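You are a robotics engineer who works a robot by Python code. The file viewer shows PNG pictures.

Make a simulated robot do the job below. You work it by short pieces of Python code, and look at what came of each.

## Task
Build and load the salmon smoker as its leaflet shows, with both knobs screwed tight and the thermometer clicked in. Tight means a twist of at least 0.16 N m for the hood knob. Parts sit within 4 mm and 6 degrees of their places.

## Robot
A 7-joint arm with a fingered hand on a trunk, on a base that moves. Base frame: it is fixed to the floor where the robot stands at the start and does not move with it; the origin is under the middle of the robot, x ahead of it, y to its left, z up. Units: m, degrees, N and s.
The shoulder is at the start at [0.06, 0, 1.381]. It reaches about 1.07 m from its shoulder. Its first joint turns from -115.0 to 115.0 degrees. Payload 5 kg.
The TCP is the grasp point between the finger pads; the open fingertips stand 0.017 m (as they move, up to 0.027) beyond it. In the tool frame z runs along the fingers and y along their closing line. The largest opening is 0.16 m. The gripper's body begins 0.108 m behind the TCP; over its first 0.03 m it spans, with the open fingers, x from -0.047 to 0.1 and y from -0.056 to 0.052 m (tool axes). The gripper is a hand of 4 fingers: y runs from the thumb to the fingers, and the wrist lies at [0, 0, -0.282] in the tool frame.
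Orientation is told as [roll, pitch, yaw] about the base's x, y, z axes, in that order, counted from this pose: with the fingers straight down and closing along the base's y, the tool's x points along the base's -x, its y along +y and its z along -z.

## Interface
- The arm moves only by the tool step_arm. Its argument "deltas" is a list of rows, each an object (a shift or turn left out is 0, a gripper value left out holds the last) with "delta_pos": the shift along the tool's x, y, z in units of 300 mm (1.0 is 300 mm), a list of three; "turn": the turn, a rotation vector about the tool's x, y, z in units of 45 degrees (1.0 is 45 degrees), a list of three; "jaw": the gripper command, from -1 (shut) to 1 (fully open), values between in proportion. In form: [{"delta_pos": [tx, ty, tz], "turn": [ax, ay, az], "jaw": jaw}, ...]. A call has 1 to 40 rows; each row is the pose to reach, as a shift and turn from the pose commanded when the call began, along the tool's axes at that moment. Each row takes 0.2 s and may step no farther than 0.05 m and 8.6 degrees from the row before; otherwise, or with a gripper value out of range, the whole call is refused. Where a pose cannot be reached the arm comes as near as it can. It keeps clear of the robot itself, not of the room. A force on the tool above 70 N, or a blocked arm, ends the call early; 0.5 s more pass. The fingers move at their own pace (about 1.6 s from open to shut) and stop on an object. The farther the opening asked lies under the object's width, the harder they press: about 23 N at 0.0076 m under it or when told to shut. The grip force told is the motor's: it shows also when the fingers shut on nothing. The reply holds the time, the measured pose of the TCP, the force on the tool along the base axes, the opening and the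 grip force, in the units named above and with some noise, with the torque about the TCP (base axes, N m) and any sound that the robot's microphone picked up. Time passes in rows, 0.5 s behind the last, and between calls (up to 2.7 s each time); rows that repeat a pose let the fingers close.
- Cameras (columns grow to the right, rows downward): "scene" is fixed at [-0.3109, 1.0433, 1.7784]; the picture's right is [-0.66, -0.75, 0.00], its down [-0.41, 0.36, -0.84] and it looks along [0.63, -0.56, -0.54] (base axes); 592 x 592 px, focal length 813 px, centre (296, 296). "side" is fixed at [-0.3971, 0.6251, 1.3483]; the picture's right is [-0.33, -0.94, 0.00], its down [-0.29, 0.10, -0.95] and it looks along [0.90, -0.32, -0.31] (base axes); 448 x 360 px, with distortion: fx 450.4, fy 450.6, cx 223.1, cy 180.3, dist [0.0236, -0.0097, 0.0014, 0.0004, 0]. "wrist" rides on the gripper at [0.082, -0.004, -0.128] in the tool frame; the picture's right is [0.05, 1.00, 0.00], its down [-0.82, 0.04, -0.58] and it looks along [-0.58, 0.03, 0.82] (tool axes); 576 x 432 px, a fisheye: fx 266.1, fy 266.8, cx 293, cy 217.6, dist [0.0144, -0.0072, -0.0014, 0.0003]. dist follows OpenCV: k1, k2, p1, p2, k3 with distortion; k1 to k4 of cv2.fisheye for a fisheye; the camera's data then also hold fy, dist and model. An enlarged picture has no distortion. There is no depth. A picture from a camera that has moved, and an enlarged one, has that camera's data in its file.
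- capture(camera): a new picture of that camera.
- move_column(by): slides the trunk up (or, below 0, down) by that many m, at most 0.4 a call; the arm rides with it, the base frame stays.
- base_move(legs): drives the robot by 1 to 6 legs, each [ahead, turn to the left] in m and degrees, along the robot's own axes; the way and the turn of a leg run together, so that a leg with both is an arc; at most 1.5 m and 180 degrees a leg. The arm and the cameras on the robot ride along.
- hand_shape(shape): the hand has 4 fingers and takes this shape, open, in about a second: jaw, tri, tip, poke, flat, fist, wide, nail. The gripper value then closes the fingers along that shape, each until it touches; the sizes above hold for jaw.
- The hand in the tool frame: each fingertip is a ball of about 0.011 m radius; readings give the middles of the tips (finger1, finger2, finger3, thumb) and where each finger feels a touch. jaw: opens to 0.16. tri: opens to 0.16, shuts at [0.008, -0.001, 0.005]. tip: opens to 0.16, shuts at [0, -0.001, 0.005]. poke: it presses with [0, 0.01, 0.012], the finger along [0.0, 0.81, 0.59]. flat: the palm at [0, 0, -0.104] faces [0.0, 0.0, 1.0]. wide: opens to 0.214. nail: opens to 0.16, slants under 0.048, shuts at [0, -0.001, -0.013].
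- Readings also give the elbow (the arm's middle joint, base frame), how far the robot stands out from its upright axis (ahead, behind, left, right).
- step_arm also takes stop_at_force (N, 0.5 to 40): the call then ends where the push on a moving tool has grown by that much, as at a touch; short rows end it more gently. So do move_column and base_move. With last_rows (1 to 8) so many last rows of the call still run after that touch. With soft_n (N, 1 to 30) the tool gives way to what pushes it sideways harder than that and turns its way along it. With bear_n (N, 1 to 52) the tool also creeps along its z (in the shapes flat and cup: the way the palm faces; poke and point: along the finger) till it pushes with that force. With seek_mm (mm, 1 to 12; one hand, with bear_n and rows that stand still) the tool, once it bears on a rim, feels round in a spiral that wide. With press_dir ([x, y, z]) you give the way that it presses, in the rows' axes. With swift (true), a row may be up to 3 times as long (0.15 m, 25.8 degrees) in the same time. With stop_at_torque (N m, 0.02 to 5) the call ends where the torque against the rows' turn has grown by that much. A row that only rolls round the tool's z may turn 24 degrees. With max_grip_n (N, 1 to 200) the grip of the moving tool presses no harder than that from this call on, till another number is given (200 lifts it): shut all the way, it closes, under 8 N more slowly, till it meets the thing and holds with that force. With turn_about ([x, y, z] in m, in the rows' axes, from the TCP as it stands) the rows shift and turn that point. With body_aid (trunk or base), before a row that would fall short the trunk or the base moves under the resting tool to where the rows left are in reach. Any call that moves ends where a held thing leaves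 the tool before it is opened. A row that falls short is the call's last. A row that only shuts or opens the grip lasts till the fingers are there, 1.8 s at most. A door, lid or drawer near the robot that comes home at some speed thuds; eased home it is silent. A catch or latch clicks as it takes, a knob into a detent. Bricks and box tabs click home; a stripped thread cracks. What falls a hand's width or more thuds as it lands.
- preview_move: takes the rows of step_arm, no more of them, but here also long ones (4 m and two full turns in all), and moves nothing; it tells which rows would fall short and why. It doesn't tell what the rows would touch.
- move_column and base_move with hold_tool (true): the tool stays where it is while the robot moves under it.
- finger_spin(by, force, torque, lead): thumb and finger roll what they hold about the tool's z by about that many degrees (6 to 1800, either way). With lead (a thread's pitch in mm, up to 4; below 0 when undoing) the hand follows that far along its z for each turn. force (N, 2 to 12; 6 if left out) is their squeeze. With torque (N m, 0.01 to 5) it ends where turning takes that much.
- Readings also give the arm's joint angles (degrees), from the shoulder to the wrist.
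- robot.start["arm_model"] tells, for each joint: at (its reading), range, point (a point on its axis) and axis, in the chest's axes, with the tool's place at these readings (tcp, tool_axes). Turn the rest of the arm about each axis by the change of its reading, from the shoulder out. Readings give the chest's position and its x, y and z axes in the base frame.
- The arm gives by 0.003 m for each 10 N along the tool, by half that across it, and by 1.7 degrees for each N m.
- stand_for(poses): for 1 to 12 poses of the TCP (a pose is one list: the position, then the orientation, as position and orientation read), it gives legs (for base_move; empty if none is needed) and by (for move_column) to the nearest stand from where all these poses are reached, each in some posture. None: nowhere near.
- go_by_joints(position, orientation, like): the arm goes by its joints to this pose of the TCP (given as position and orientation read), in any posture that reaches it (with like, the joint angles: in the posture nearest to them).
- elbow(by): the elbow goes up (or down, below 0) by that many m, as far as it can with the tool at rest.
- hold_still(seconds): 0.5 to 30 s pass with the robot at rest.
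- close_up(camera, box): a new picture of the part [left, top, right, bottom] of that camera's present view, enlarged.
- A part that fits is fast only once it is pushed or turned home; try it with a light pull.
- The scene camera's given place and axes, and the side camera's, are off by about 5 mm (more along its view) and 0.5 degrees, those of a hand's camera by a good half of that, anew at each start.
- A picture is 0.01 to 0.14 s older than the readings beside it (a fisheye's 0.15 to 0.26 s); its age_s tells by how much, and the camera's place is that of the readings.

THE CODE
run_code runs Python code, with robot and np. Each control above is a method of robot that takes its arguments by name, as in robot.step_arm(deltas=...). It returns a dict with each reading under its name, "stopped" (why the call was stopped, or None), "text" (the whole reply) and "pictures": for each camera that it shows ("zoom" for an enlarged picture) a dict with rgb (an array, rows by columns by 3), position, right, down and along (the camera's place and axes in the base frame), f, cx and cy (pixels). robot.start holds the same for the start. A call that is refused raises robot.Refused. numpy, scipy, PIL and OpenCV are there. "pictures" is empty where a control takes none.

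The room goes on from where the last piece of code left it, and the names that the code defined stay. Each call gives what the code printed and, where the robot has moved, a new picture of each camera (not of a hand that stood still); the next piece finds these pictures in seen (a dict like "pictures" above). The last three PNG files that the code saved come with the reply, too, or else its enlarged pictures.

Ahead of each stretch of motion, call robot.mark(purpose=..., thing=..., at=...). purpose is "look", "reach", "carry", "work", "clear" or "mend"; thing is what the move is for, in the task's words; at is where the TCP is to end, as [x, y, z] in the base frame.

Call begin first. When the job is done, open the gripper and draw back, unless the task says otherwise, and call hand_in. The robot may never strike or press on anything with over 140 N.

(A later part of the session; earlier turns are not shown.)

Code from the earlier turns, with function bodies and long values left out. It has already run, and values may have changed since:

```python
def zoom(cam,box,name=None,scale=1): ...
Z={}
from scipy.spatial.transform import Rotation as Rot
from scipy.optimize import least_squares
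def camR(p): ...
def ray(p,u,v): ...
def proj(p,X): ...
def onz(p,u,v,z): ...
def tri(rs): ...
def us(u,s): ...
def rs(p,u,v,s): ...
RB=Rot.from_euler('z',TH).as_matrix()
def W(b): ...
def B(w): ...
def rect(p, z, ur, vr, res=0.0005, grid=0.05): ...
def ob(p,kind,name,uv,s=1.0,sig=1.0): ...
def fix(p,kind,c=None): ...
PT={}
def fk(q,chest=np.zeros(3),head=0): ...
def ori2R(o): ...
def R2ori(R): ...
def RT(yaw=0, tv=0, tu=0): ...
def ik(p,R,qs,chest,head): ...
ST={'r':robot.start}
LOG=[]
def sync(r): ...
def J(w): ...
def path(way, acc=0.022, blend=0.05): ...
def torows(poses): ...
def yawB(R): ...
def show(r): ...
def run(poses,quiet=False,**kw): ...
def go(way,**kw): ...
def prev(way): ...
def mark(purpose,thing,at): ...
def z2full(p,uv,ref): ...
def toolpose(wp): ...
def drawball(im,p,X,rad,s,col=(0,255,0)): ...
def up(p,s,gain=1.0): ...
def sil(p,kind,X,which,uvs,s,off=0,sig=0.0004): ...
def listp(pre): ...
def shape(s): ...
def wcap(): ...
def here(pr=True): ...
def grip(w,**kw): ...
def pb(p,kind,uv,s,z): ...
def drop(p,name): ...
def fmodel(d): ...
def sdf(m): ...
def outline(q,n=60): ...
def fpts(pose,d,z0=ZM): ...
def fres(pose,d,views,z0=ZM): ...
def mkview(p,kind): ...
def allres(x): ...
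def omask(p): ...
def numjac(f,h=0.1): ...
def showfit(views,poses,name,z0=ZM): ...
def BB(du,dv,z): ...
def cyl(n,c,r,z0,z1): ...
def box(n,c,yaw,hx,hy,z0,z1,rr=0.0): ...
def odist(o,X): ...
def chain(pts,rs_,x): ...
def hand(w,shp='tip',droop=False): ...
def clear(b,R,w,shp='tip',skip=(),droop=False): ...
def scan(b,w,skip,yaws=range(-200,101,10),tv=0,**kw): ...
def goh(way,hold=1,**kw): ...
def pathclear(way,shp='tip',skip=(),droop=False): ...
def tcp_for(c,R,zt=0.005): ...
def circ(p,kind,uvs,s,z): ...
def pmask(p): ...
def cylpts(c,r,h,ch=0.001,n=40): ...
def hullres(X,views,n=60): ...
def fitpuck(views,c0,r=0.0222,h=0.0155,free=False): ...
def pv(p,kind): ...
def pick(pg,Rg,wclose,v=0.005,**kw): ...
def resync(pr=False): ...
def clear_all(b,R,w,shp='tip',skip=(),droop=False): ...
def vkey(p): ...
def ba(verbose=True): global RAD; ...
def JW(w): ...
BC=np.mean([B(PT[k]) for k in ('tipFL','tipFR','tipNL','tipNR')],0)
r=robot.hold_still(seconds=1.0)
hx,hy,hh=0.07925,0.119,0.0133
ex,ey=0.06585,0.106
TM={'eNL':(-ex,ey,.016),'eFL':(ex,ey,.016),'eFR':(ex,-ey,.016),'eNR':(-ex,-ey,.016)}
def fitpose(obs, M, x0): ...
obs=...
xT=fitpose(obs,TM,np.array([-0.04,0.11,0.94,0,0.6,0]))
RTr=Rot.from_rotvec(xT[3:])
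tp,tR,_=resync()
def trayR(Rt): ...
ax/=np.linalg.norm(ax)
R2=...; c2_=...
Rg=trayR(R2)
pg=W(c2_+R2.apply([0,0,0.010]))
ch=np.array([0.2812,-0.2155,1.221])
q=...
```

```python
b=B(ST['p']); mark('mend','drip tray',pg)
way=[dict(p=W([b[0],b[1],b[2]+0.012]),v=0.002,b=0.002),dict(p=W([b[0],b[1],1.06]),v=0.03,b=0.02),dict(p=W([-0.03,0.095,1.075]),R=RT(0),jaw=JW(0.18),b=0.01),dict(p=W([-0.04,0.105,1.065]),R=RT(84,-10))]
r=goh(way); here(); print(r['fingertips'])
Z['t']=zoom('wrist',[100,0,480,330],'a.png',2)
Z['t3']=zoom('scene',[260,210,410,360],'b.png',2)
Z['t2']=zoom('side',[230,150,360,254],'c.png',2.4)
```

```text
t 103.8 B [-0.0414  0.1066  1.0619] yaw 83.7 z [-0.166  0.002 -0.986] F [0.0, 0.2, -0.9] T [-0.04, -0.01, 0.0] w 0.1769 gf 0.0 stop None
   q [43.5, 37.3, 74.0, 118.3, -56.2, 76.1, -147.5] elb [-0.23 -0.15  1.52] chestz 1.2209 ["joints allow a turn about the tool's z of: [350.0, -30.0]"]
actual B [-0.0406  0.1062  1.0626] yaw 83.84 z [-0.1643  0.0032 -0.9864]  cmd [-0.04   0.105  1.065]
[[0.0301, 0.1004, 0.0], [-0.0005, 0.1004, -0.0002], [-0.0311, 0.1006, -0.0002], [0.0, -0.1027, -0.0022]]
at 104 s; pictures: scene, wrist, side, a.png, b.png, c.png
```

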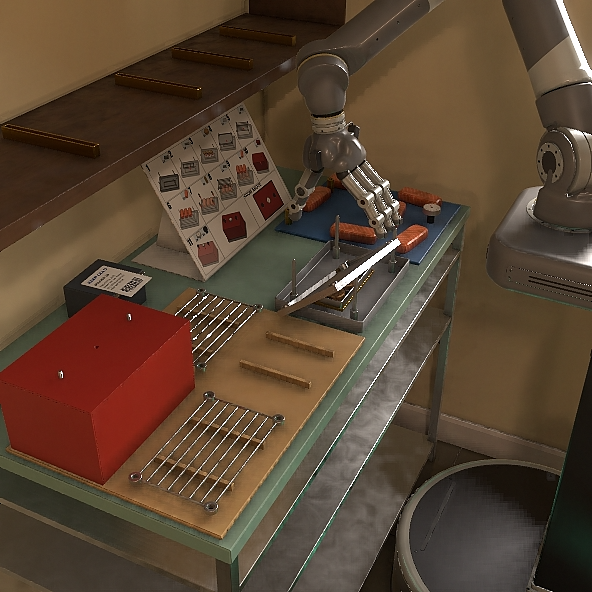

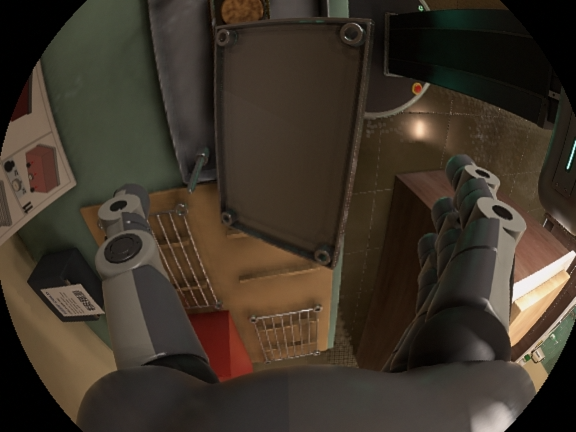

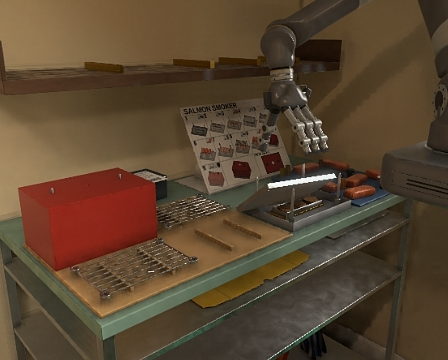

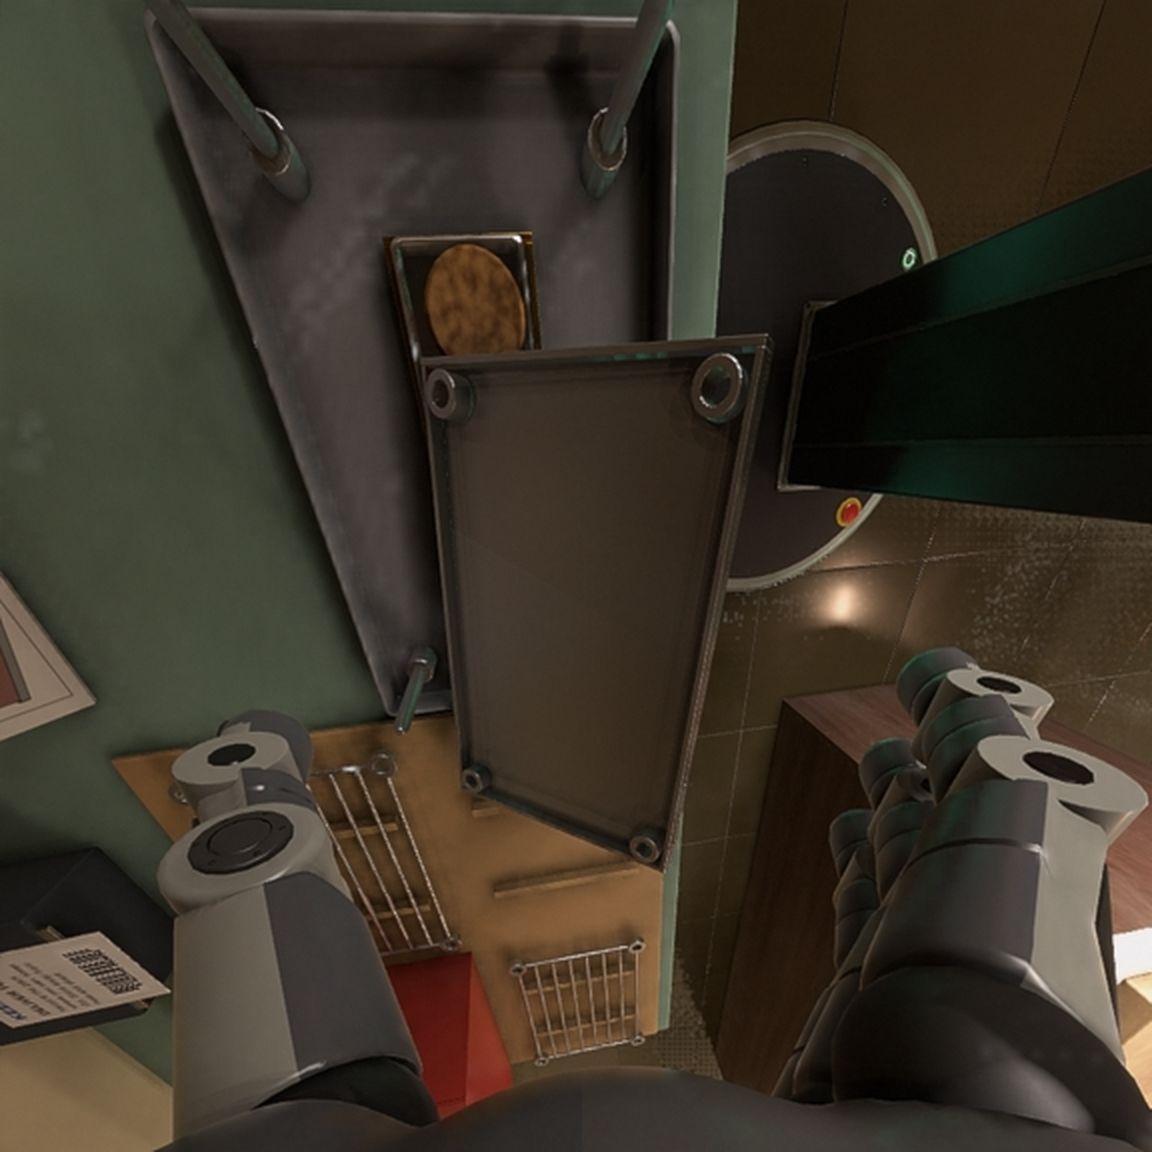

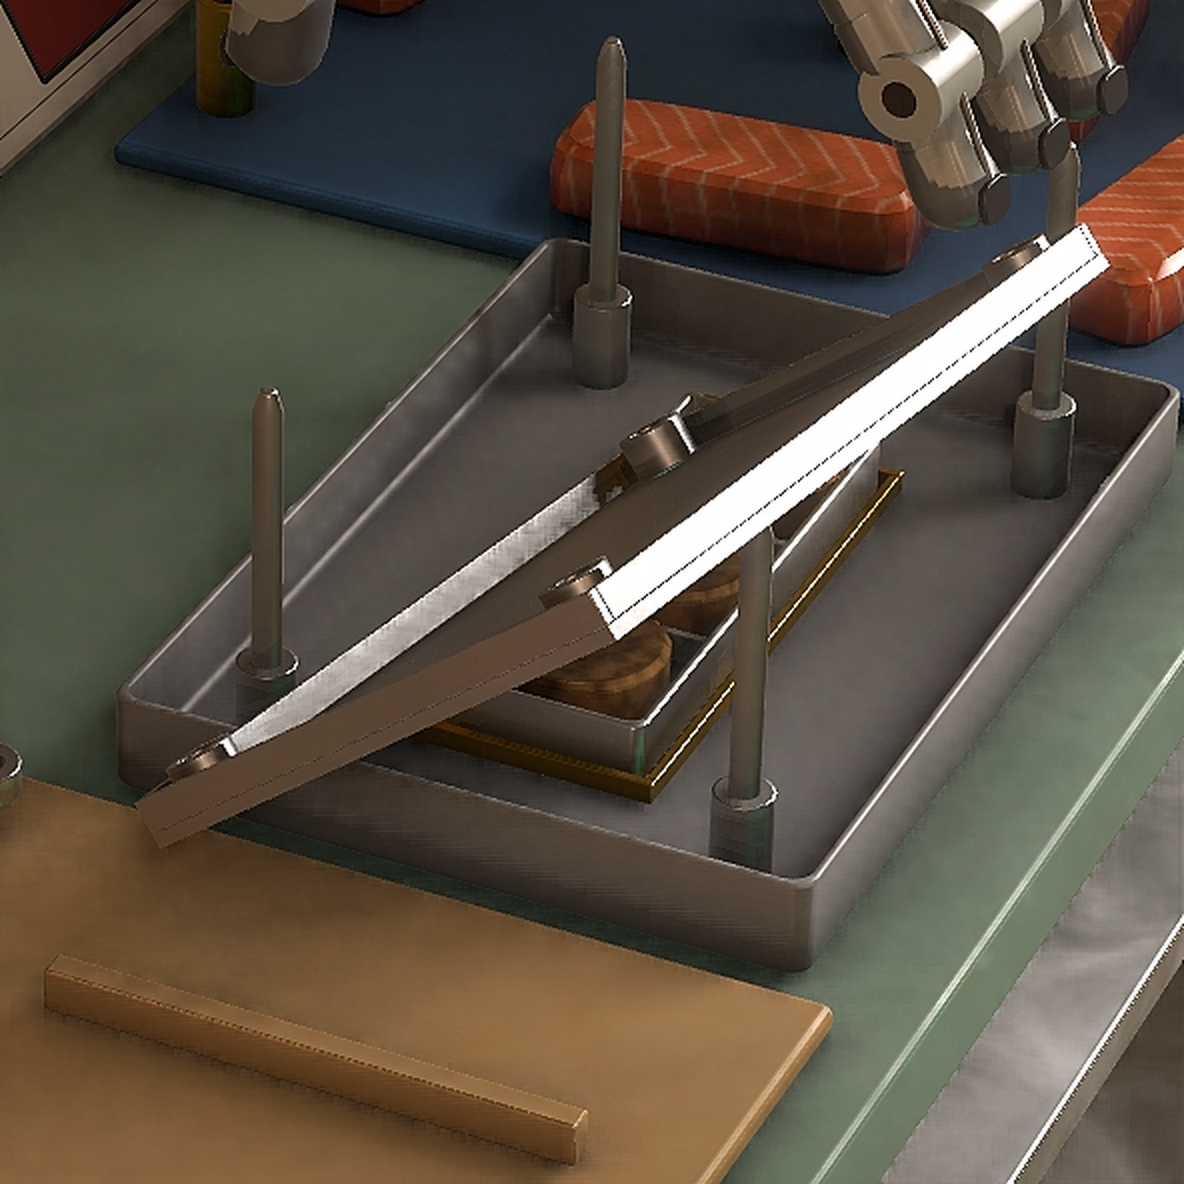

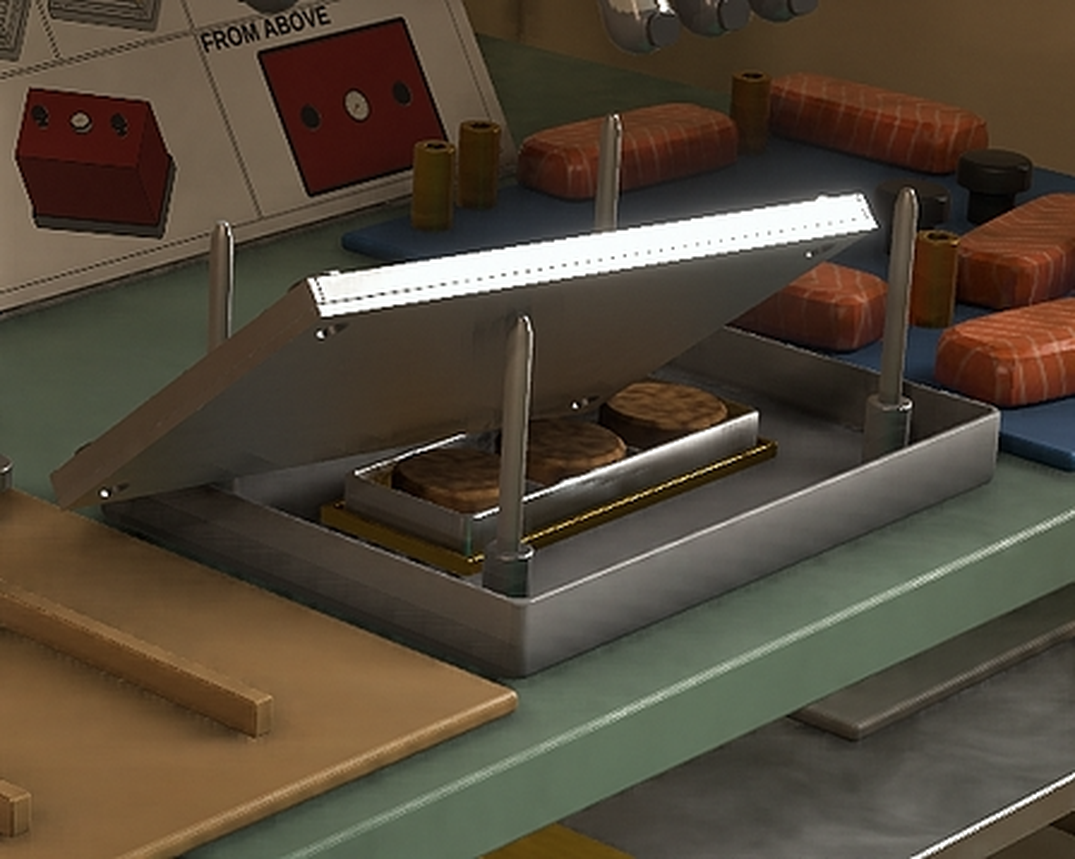

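```python
obs=[(Z['t'],'wrist',2,{'eNR':(717,387),'eFR':(439,393),'eFL':(472,779),'eNL':(644,847),'tNR':(765,336),'tFR':(421,360)}),
(Z['t3'],'scene',2,{'tNL':(588,593),'bNL':(614,639),'tFL':(135,805),'bFL':(164,850),'tNR':(1085,224),'bNR':(1110,264)}),
(Z['t2'],'side',2.4,{'tNL':(306,280),'bNL':(320,318),'tNR':(864,194),'bNR':(878,228),'bFL':(65,508),'tFL':(49,475)})]
def f_(dims):
    M={}
    for n,(a,b_) in {'NL':(-1,1),'FL':(1,1),'FR':(1,-1),'NR':(-1,-1)}.items():
        M['t'+n]=(a*dims[0],b_*dims[1],dims[2]); M['b'+n]=(a*dims[0],b_*dims[1],0); M['e'+n]=(a*ex,b_*ey,dims[3])
    return M
for dims in [(0.07925,0.119,0.0133,0.016),(0.0795,0.1195,0.0125,0.0165)]:
    TM=f_(dims); xT=fitpose(obs,TM,xT); print(xT)
RTr=Rot.from_rotvec(xT[3:]); print(RTr.as_matrix())
for k in ('bFL','bFR'): print(k,RTr.apply(TM[k])+xT[:3])
print('post in tray',RTr.inv().apply(B(PT['tipNL'])-xT[:3]))
for z in (0.8895,0.92,0.969): print('FL post at',z,RTr.inv().apply(np.r_[B(PT['tipFL'])[:2],z]-xT[:3]))
for x_,z_ in [(0.0905,0.005),(0.094,0.005),(0.097,0.007),(0.103,0.015)]: print('thumb',x_,z_,RTr.apply([x_,0,z_])+xT[:3])
```

```text
res mm [ 0.  -0.3  1.6 -0.4 -0.6  0.7 -0.9  1.2  0.5  0.4  0.9 -0.8  0.1 -0.3  0.8  0.7  0.4 -1.   0.  -0.6 -1.4 -0.2 -1.2  1.2  0.6 -0.2  1.1  0.5 -2.1 -0.3 -1.6
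  0.3 -0.2  1.1  0.7 -0.1]
[-0.0493  0.1109  0.9353  0.0996  0.6863 -0.1168]
res mm [-0.1 -0.4  1.2 -0.3 -0.9  1.3 -1.   1.8  1.1 -0.1  1.2 -1.1  0.5  0.1  0.8  0.4  0.3 -0.4 -0.5 -0.6 -0.6 -0.  -0.9  0.6  0.7  0.1  0.8  0.  -1.4  0.  -1.1
 -0.1 -0.8  0.9  0.4  0.4]
[-0.0493  0.111   0.9356  0.1004  0.6864 -0.116 ]
[[ 0.7675  0.1397  0.6256]
 [-0.0736  0.9887 -0.1305]
 [-0.6368  0.0541  0.7692]]
bFL [0.0284 0.2233 0.8915]
bFR [-0.005  -0.013   0.8785]
post in tray [-0.0528  0.019  -0.0017]
FL post at 0.8895 [0.0991 0.0326 0.0198]
FL post at 0.92 [0.0797 0.0342 0.0433]
FL post at 0.969 [0.0485 0.0369 0.0809]
thumb 0.0905 0.005 [0.0233 0.1036 0.8819]
thumb 0.094 0.005 [0.026  0.1034 0.8796]
thumb 0.097 0.007 [0.0295 0.1029 0.8793]
thumb 0.103 0.015 [0.0391 0.1014 0.8816]
at 104 s; pictures: none, as the robot has not moved
```

```python
def traydist(X,c,Rt):
    q=np.abs(Rt.inv().apply(X-c)-[0,0,0.0065])-[0.0795,0.1195,0.0065]
    return np.linalg.norm(np.maximum(q,0),axis=1)+np.minimum(q.max(1),0)
def wclear(way):
    out=[]
    for p,R,j in path(way):
        w=(j+1)*0.107; S=hand(w,'jaw'); X=B(p)+S[:,:3]@(RB.T@R).T
        out.append((round((traydist(X,xT[:3],RTr)-S[:,3]).min()*1000,1),)+tuple((round(a*1000,1),k) for a,k in [clear(B(p),R,w,'jaw')]))
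    print(out)
Rg=trayR(RTr); pg=W(xT[:3]+RTr.apply([0,0,0.0075])); nrm=-Rg[:,2]; print(B(pg))
resync()
way=[dict(p=pg+[0,0,0.055]+nrm*0.008,R=Rg,jaw=JW(0.172),b=0.02,v=0.03),dict(p=pg+nrm*0.02+[0,0,0.003],v=0.015)]
wclear(way); prev(way+[dict(p=pg)])
```

```text
[-0.0446  0.11    0.9414]
[(np.float64(77.4), (np.float64(61.5), 'tipFL')), (np.float64(74.5), (np.float64(45.0), 'tipFL')), (np.float64(71.2), (np.float64(30.3), 'tipFL')), (np.float64(67.4), (np.float64(19.7), 'tipFL')), (np.float64(54.6), (np.float64(16.5), 'tipFL')), (np.float64(39.4), (np.float64(15.8), 'tipFL')), (np.float64(29.3), (np.float64(15.5), 'tipFL')), (np.float64(19.7), (np.float64(15.6), 'tipFL')), (np.float64(12.5), (np.float64(15.8), 'tipFL')), (np.float64(11.5), (np.float64(16.0), 'tipFL'))]
11 rows
every row is in reach
fingertips at the last pose, as now bent (base frame): [[0.582, 0.015, 1.006], [0.575, 0.044, 1.007], [0.567, 0.073, 1.009], [0.726, 0.09, 0.878]]
at 104 s; pictures: scene, wrist, side
```

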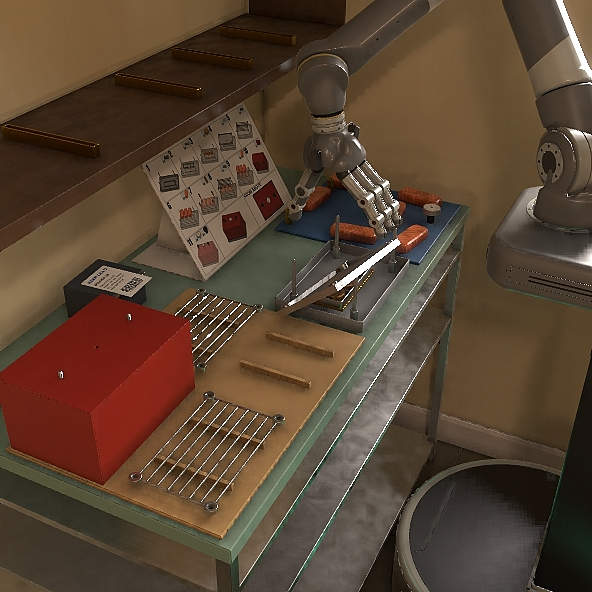

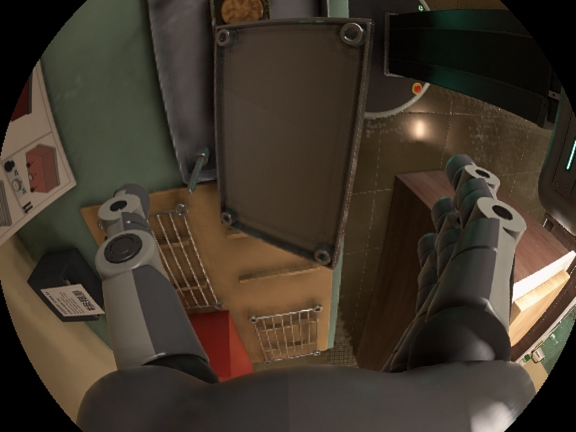

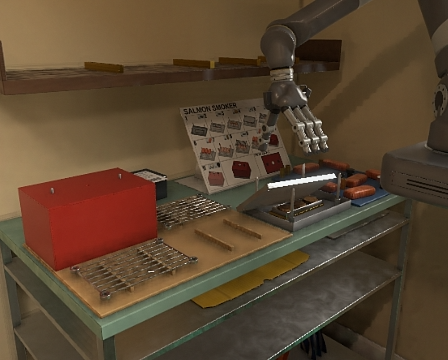

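```python
r=goh(way); here(); print(r['fingertips'])
Z['t']=zoom('wrist',[100,0,480,330],'a.png',2)
Z['t3']=zoom('scene',[260,210,410,360],'b.png',2)
Z['t2']=zoom('side',[200,40,380,254],'c.png',2.4)
```

```text
t 106.2 B [-0.0307  0.1069  0.9615] yaw 84.3 z [-0.63   0.126 -0.766] F [0.8, 0.4, -0.7] T [-0.02, 0.01, 0.0] w 0.171 gf 0.0 stop None
   q [29.0, 63.6, 56.0, 94.9, -58.0, 98.7, -167.5] elb [-0.11 -0.16  1.37] chestz 1.2211 ["joints allow a turn about the tool's z of: [360.0, -10.0]"]
actual B [-0.0316  0.1068  0.961 ] yaw 84.52 z [-0.6289  0.1283 -0.7668]  cmd [-0.0321  0.1074  0.9598]
[[0.0303, 0.0961, 0.0033], [0.0001, 0.0965, 0.003], [-0.0303, 0.0968, 0.0032], [-0.0001, -0.0991, 0.0012]]
at 106 s; pictures: scene, wrist, side, a.png, b.png, c.png
```

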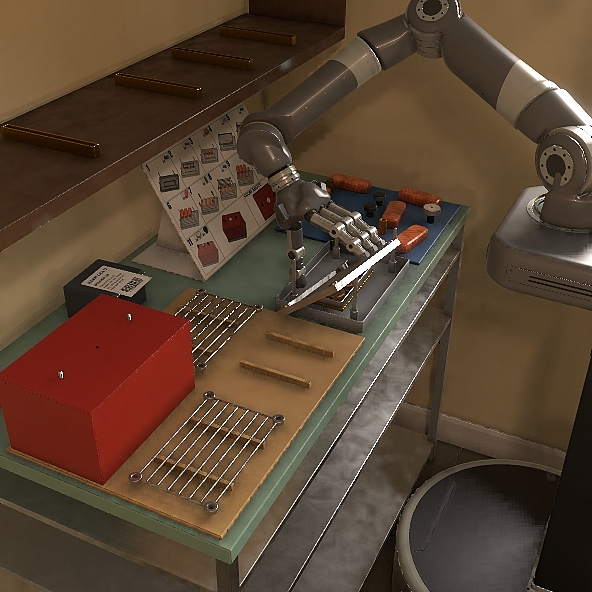

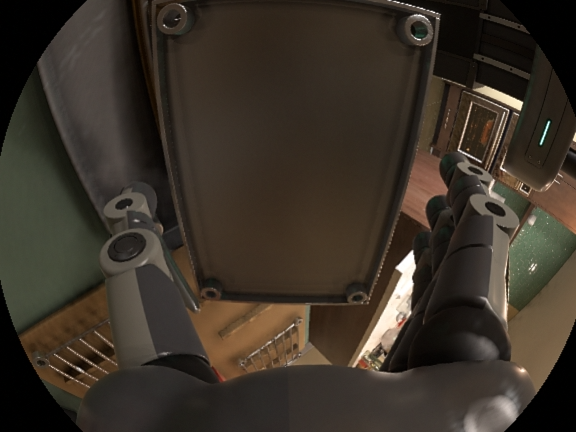

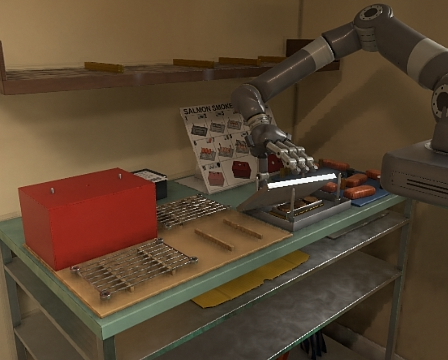

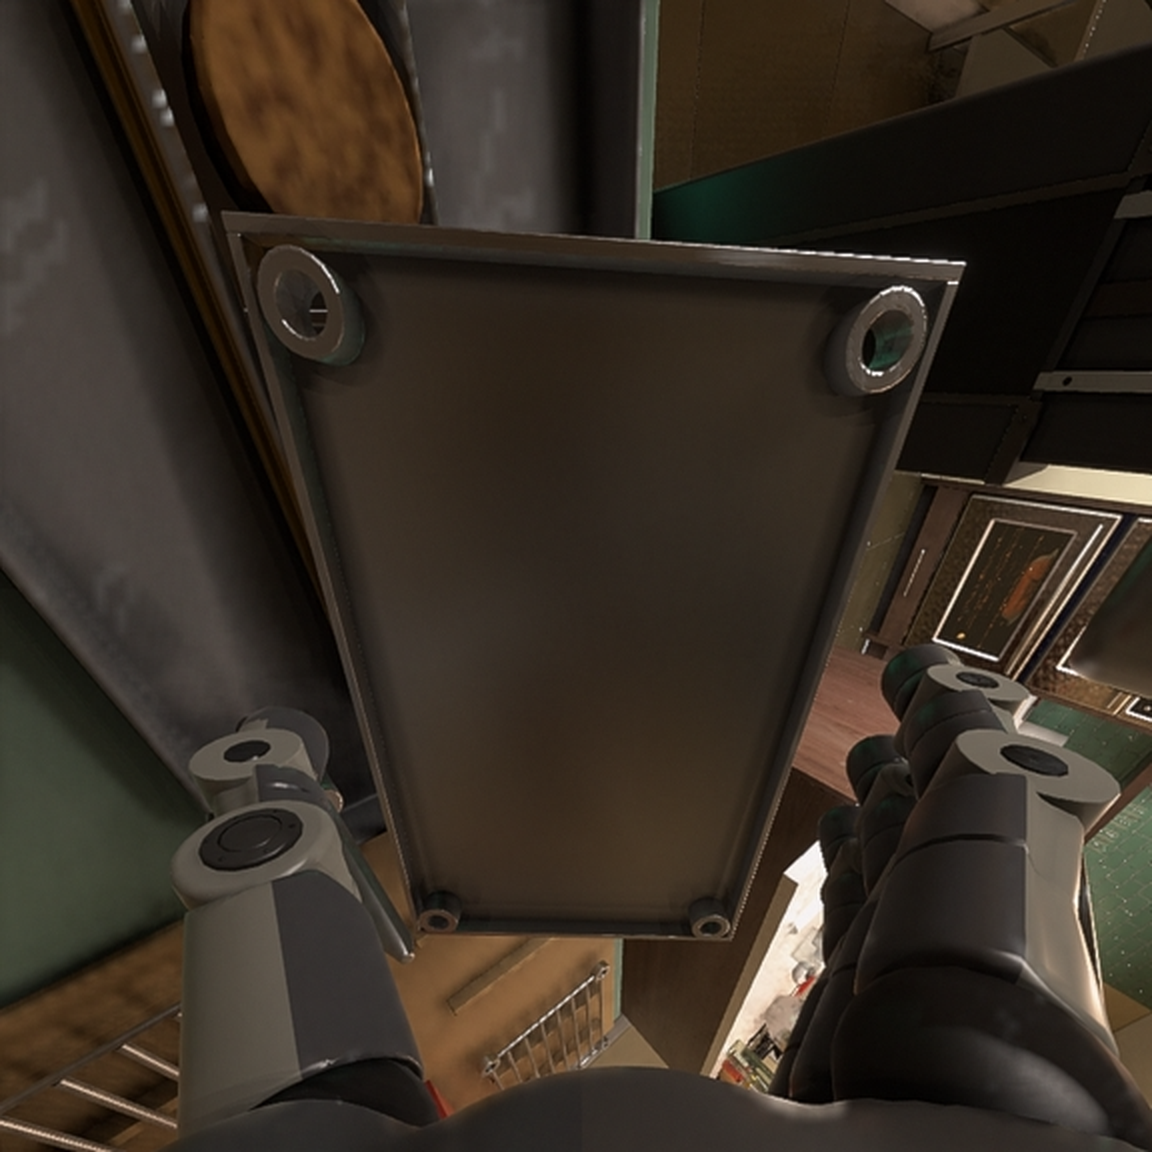

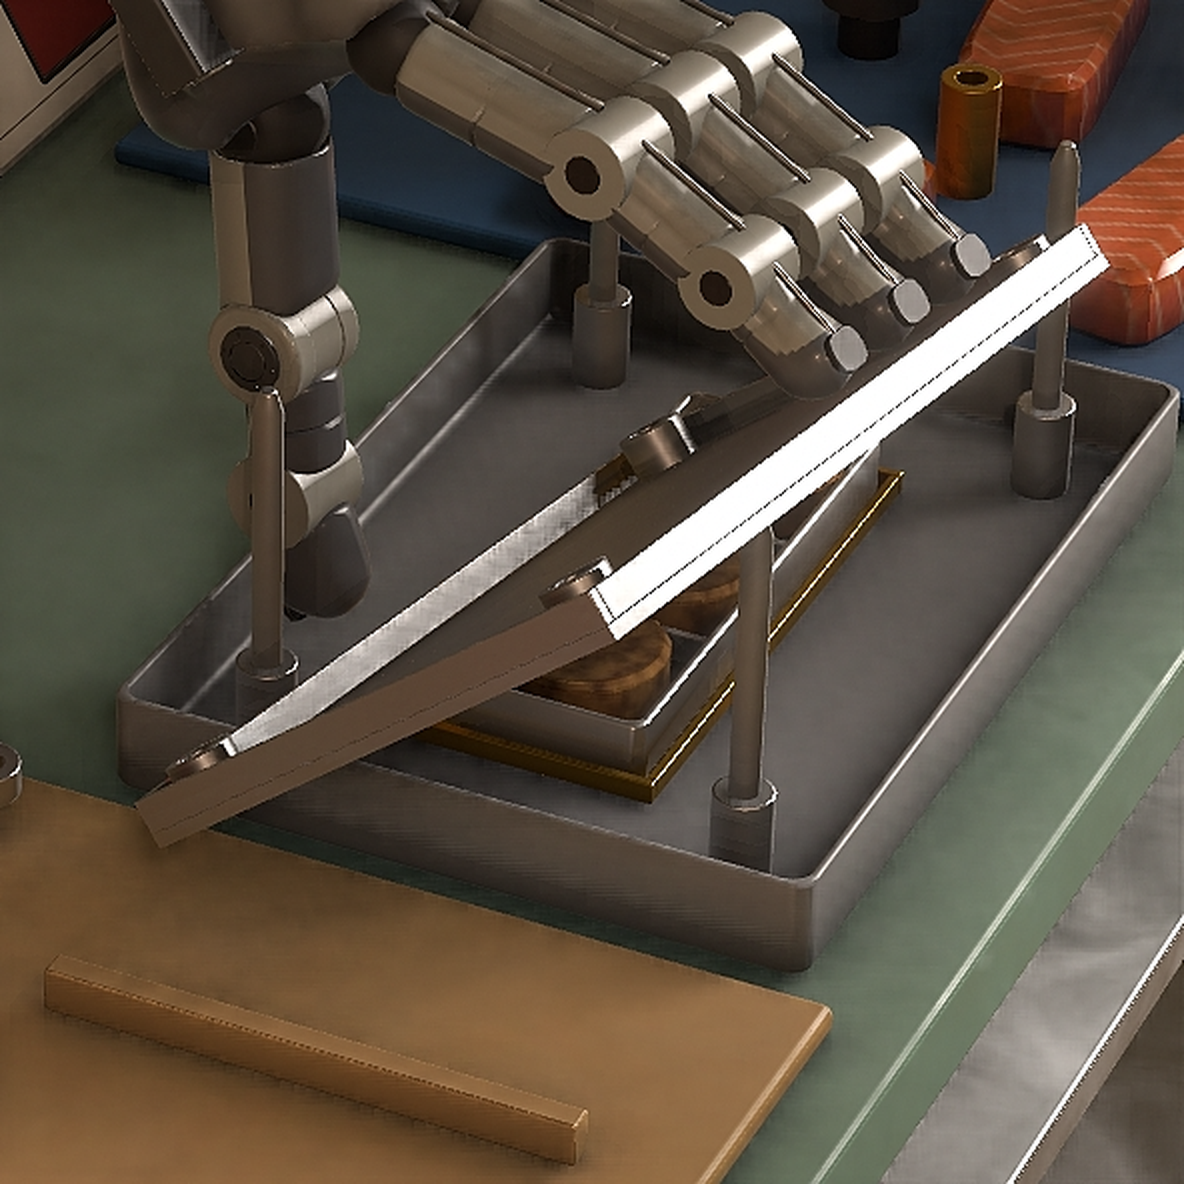

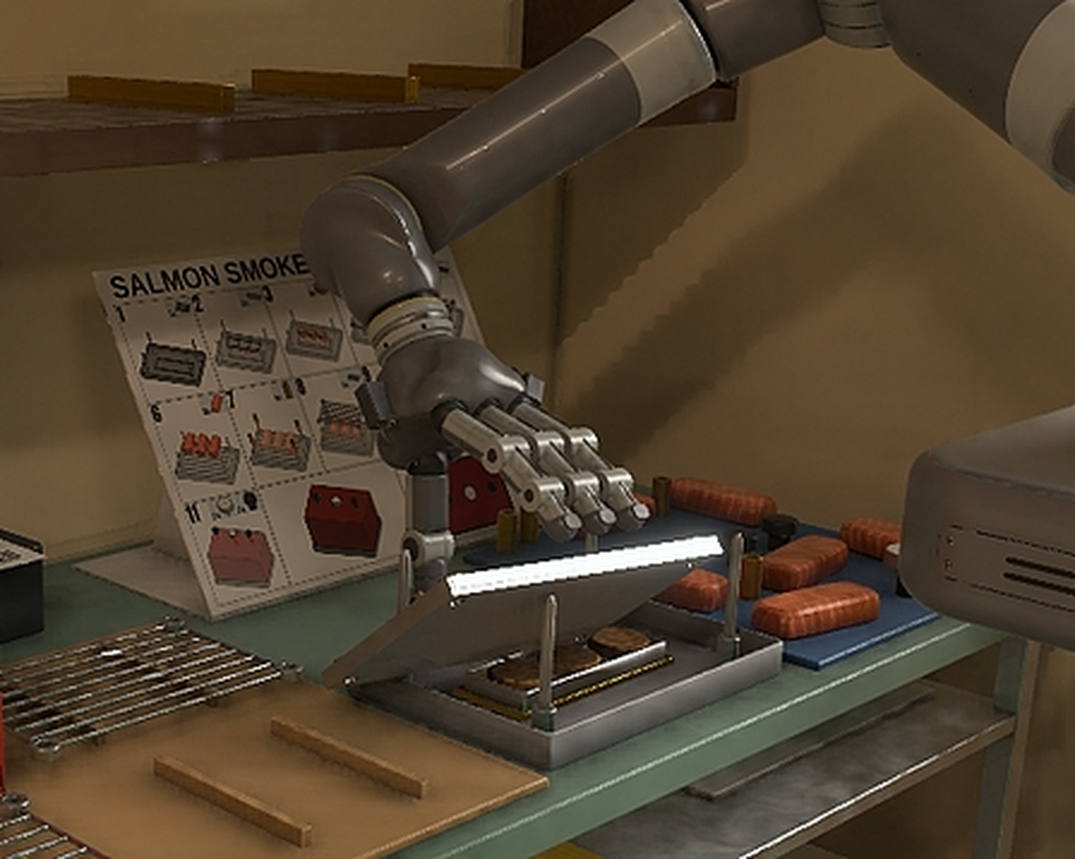

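```python
TM=f_((0.0795,0.1195,0.013,0.0162))
def intool(p,s,d,M,x0):
    x=fitpose([(p,'wrist',s,d)],M,x0); tp,tR=toolpose(p)
    c=tR.T@(W(x[:3])-tp); R=tR.T@RB@Rot.from_rotvec(x[3:]).as_matrix(); return c,R,x
cT,RTt,x=intool(Z['t'],2,{'eFR':(301,303),'eNR':(887,337),'eNL':(710,927),'eFL':(437,920),'tFR':(222,212),'tNR':(966,263),'tNL':(731,940)},TM,xT)
print(cT); print(RTt); print(x-xT)
```

```text
res mm [-0.  -0.2 -0.1  0.4  0.   0.3  0.6  0.   0.1 -0.1 -0.1 -0.3 -0.4 -0.1]
[-0.0001 -0.0036  0.0326]
[[-0.0007 -1.      0.0028]
 [-1.      0.0007 -0.0022]
 [ 0.0022 -0.0028 -1.    ]]
[ 0.     -0.0001 -0.0019  0.0008  0.006   0.0005]
at 106 s; pictures: none, as the robot has not moved
```

```python
def rel(d): return ST['p']+ST['R']@np.array(d,float)
ps=path([dict(p=rel([0,-0.0036,0.006]),v=0.004,b=0.002),dict(p=rel([0,-0.0036,0.0245]),v=0.003)])
ps=[(p,R,JW(0.164)) for p,R,j in ps]
r=run(ps,stop_at_force=3); print(r['fingertips'])
Z['t']=zoom('wrist',[100,0,480,330],'a.png',2)
Z['t3']=zoom('scene',[260,210,410,360],'b.png',2)
```

```text
t 107.5 B [-0.0342  0.1065  0.9527] yaw 84.3 z [-0.629  0.124 -0.767] F [-0.2, -0.7, 0.7] T [-0.02, 0.05, 0.01] w 0.1638 gf 0.0 stop stopped in row 4: the force on the tool changed by as much as was asked; the commanded pose now lies on the row's line, as far along as the tool got
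   q [28.9, 64.2, 55.6, 95.4, -58.0, 97.5, -166.8] elb [-0.11 -0.16  1.37] chestz 1.2211 ["joints allow a turn about the tool's z of: [360.0, -10.0]", "stopped in row 4: the force on the tool changed by as much as was asked; the commanded pose now lies on the row's line, as far along as the tool got"]
[[0.0295, 0.0931, 0.0053], [-0.0001, 0.0923, 0.0056], [-0.0296, 0.0927, 0.004], [-0.0003, -0.0945, 0.0036]]
at 108 s; pictures: scene, wrist, side, a.png, b.png
```

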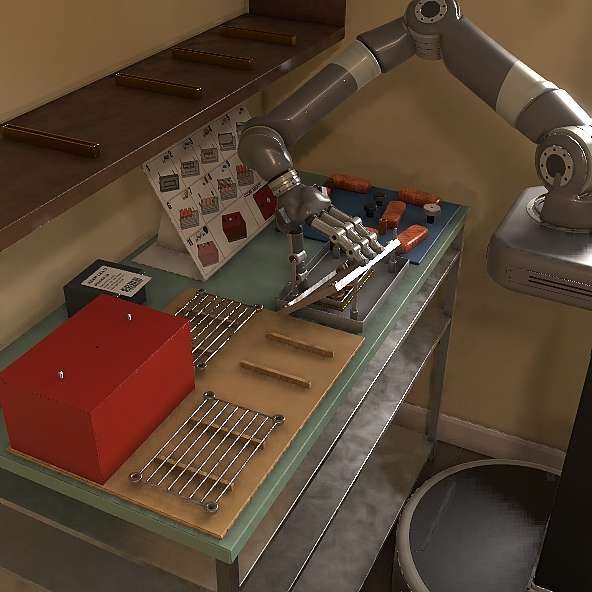

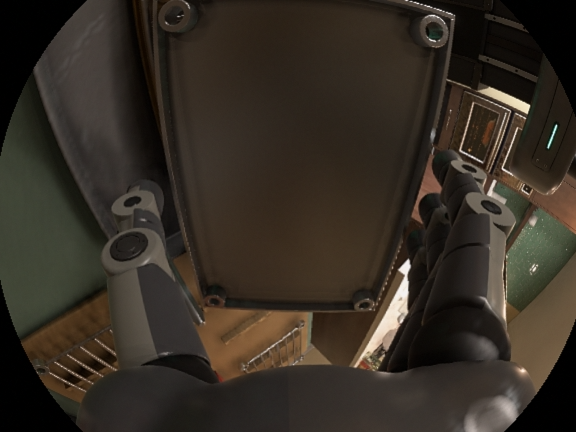

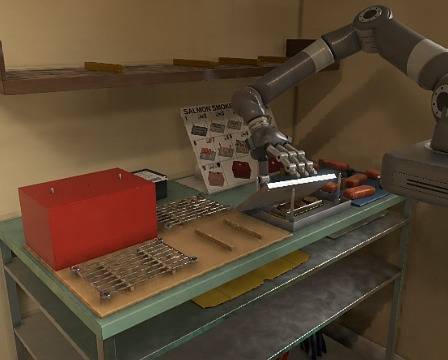

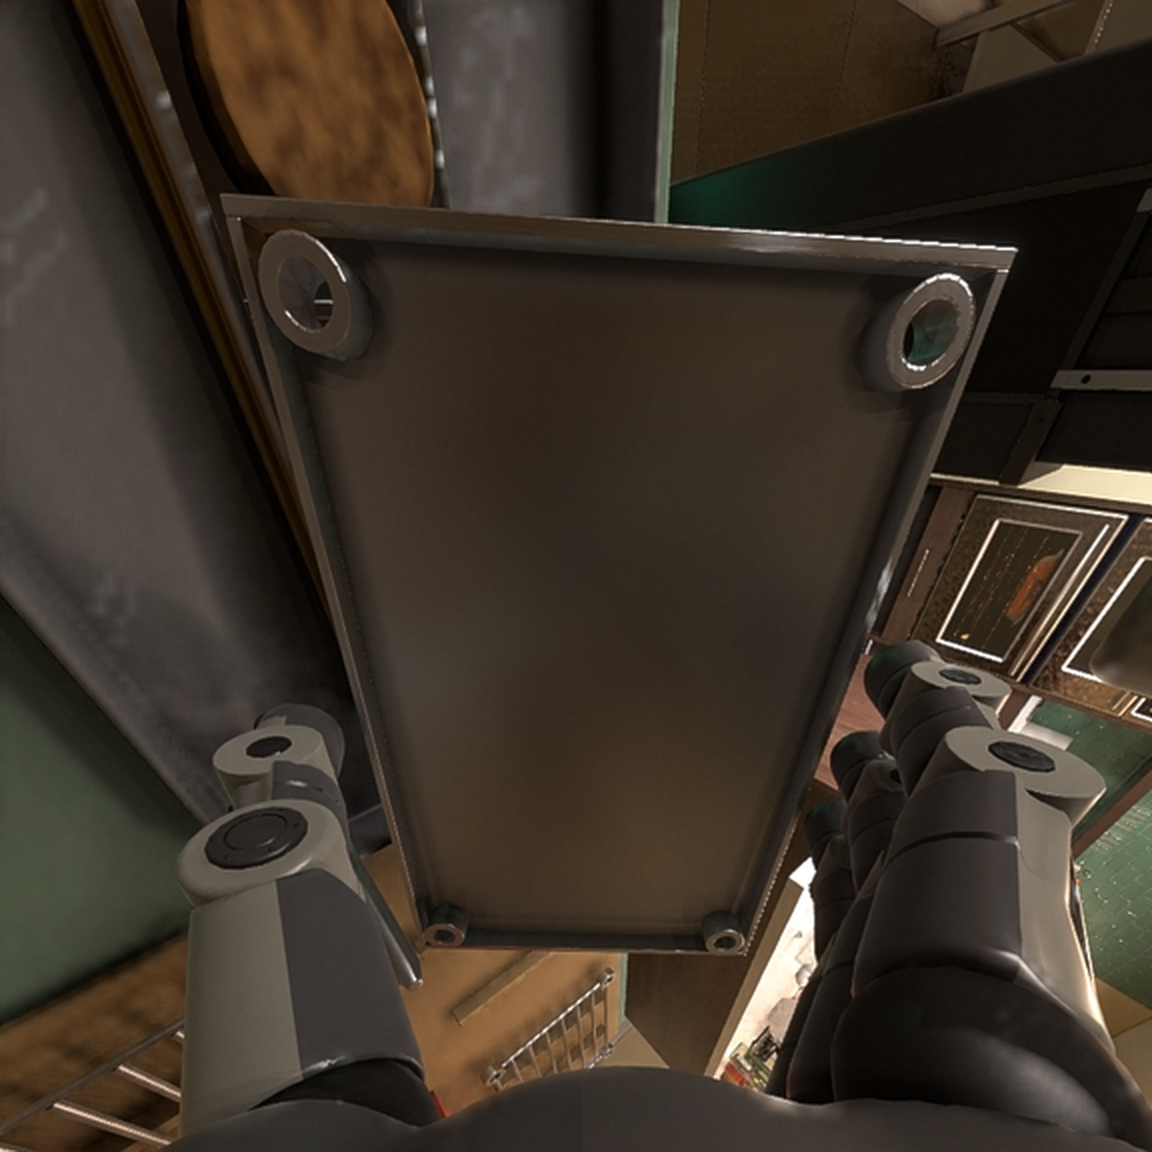

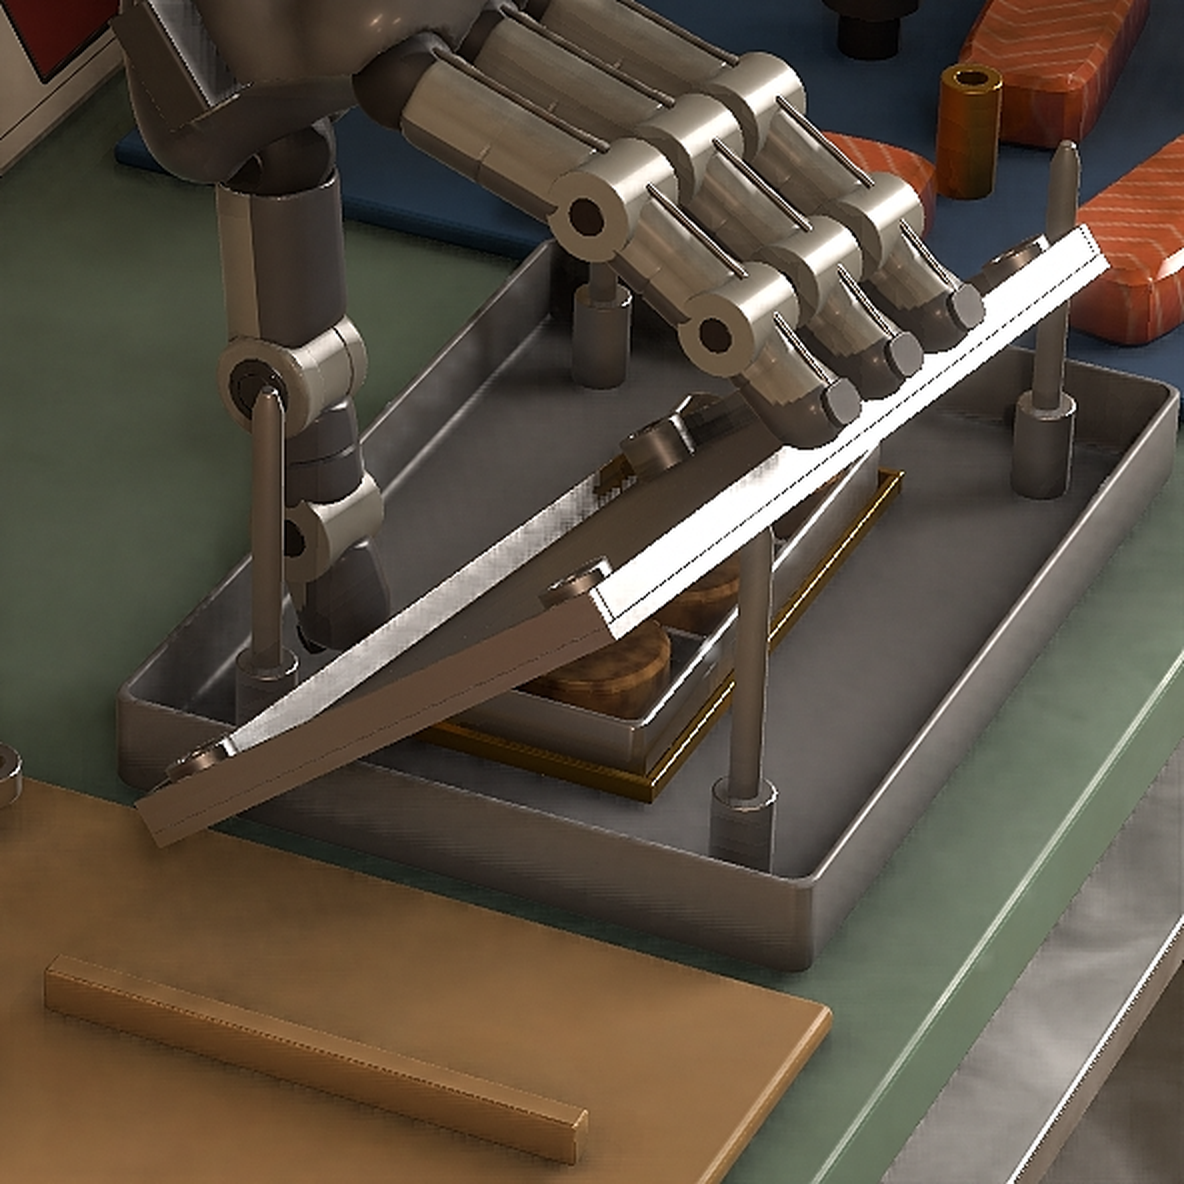

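```python
cT,RTt,x=intool(Z['t'],2,{'eFR':(305,292),'eNR':(931,331),'eNL':(724,940),'eFL':(443,935),'tFR':(220,195),'tNR':(1017,248),'tNL':(746,954)},TM,xT)
print(cT); resync()
r=go([dict(p=rel([0,cT[1]*0.9,0.003]),v=0.003,b=0.001),dict(p=rel([0,cT[1],cT[2]-0.0085]),v=0.003)],stop_at_force=4); print(r['fingertips'])
Z['t']=zoom('wrist',[100,0,480,330],'a.png',2)
Z['t3']=zoom('scene',[260,210,410,360],'b.png',2)
```

```text
res mm [-0.1 -0.  -0.2  0.   0.3  0.8  0.8 -0.1  0.  -0.3 -0.1 -0.  -0.7 -0.2]
[0.0001 0.0014 0.0243]
t 109.1 B [-0.0431  0.1078  0.9432] yaw 84.4 z [-0.627  0.127 -0.768] F [0.0, -0.7, 1.0] T [0.03, -0.01, 0.02] w 0.1641 gf 0.1 stop None
   q [29.3, 64.7, 55.4, 97.3, -57.7, 95.0, -165.1] elb [-0.11 -0.16  1.37] chestz 1.2211 ['touch: [-, -, -, [0.0077, -0.1087, 0.0116]]', "joints allow a turn about the tool's z of: [360.0, -10.0]"]
[[0.0295, 0.0931, 0.0053], [-0.0001, 0.0931, 0.0051], [-0.0299, 0.0934, 0.0054], [-0.0003, -0.0945, 0.0036]]
at 109 s; pictures: scene, wrist, side, a.png, b.png
```

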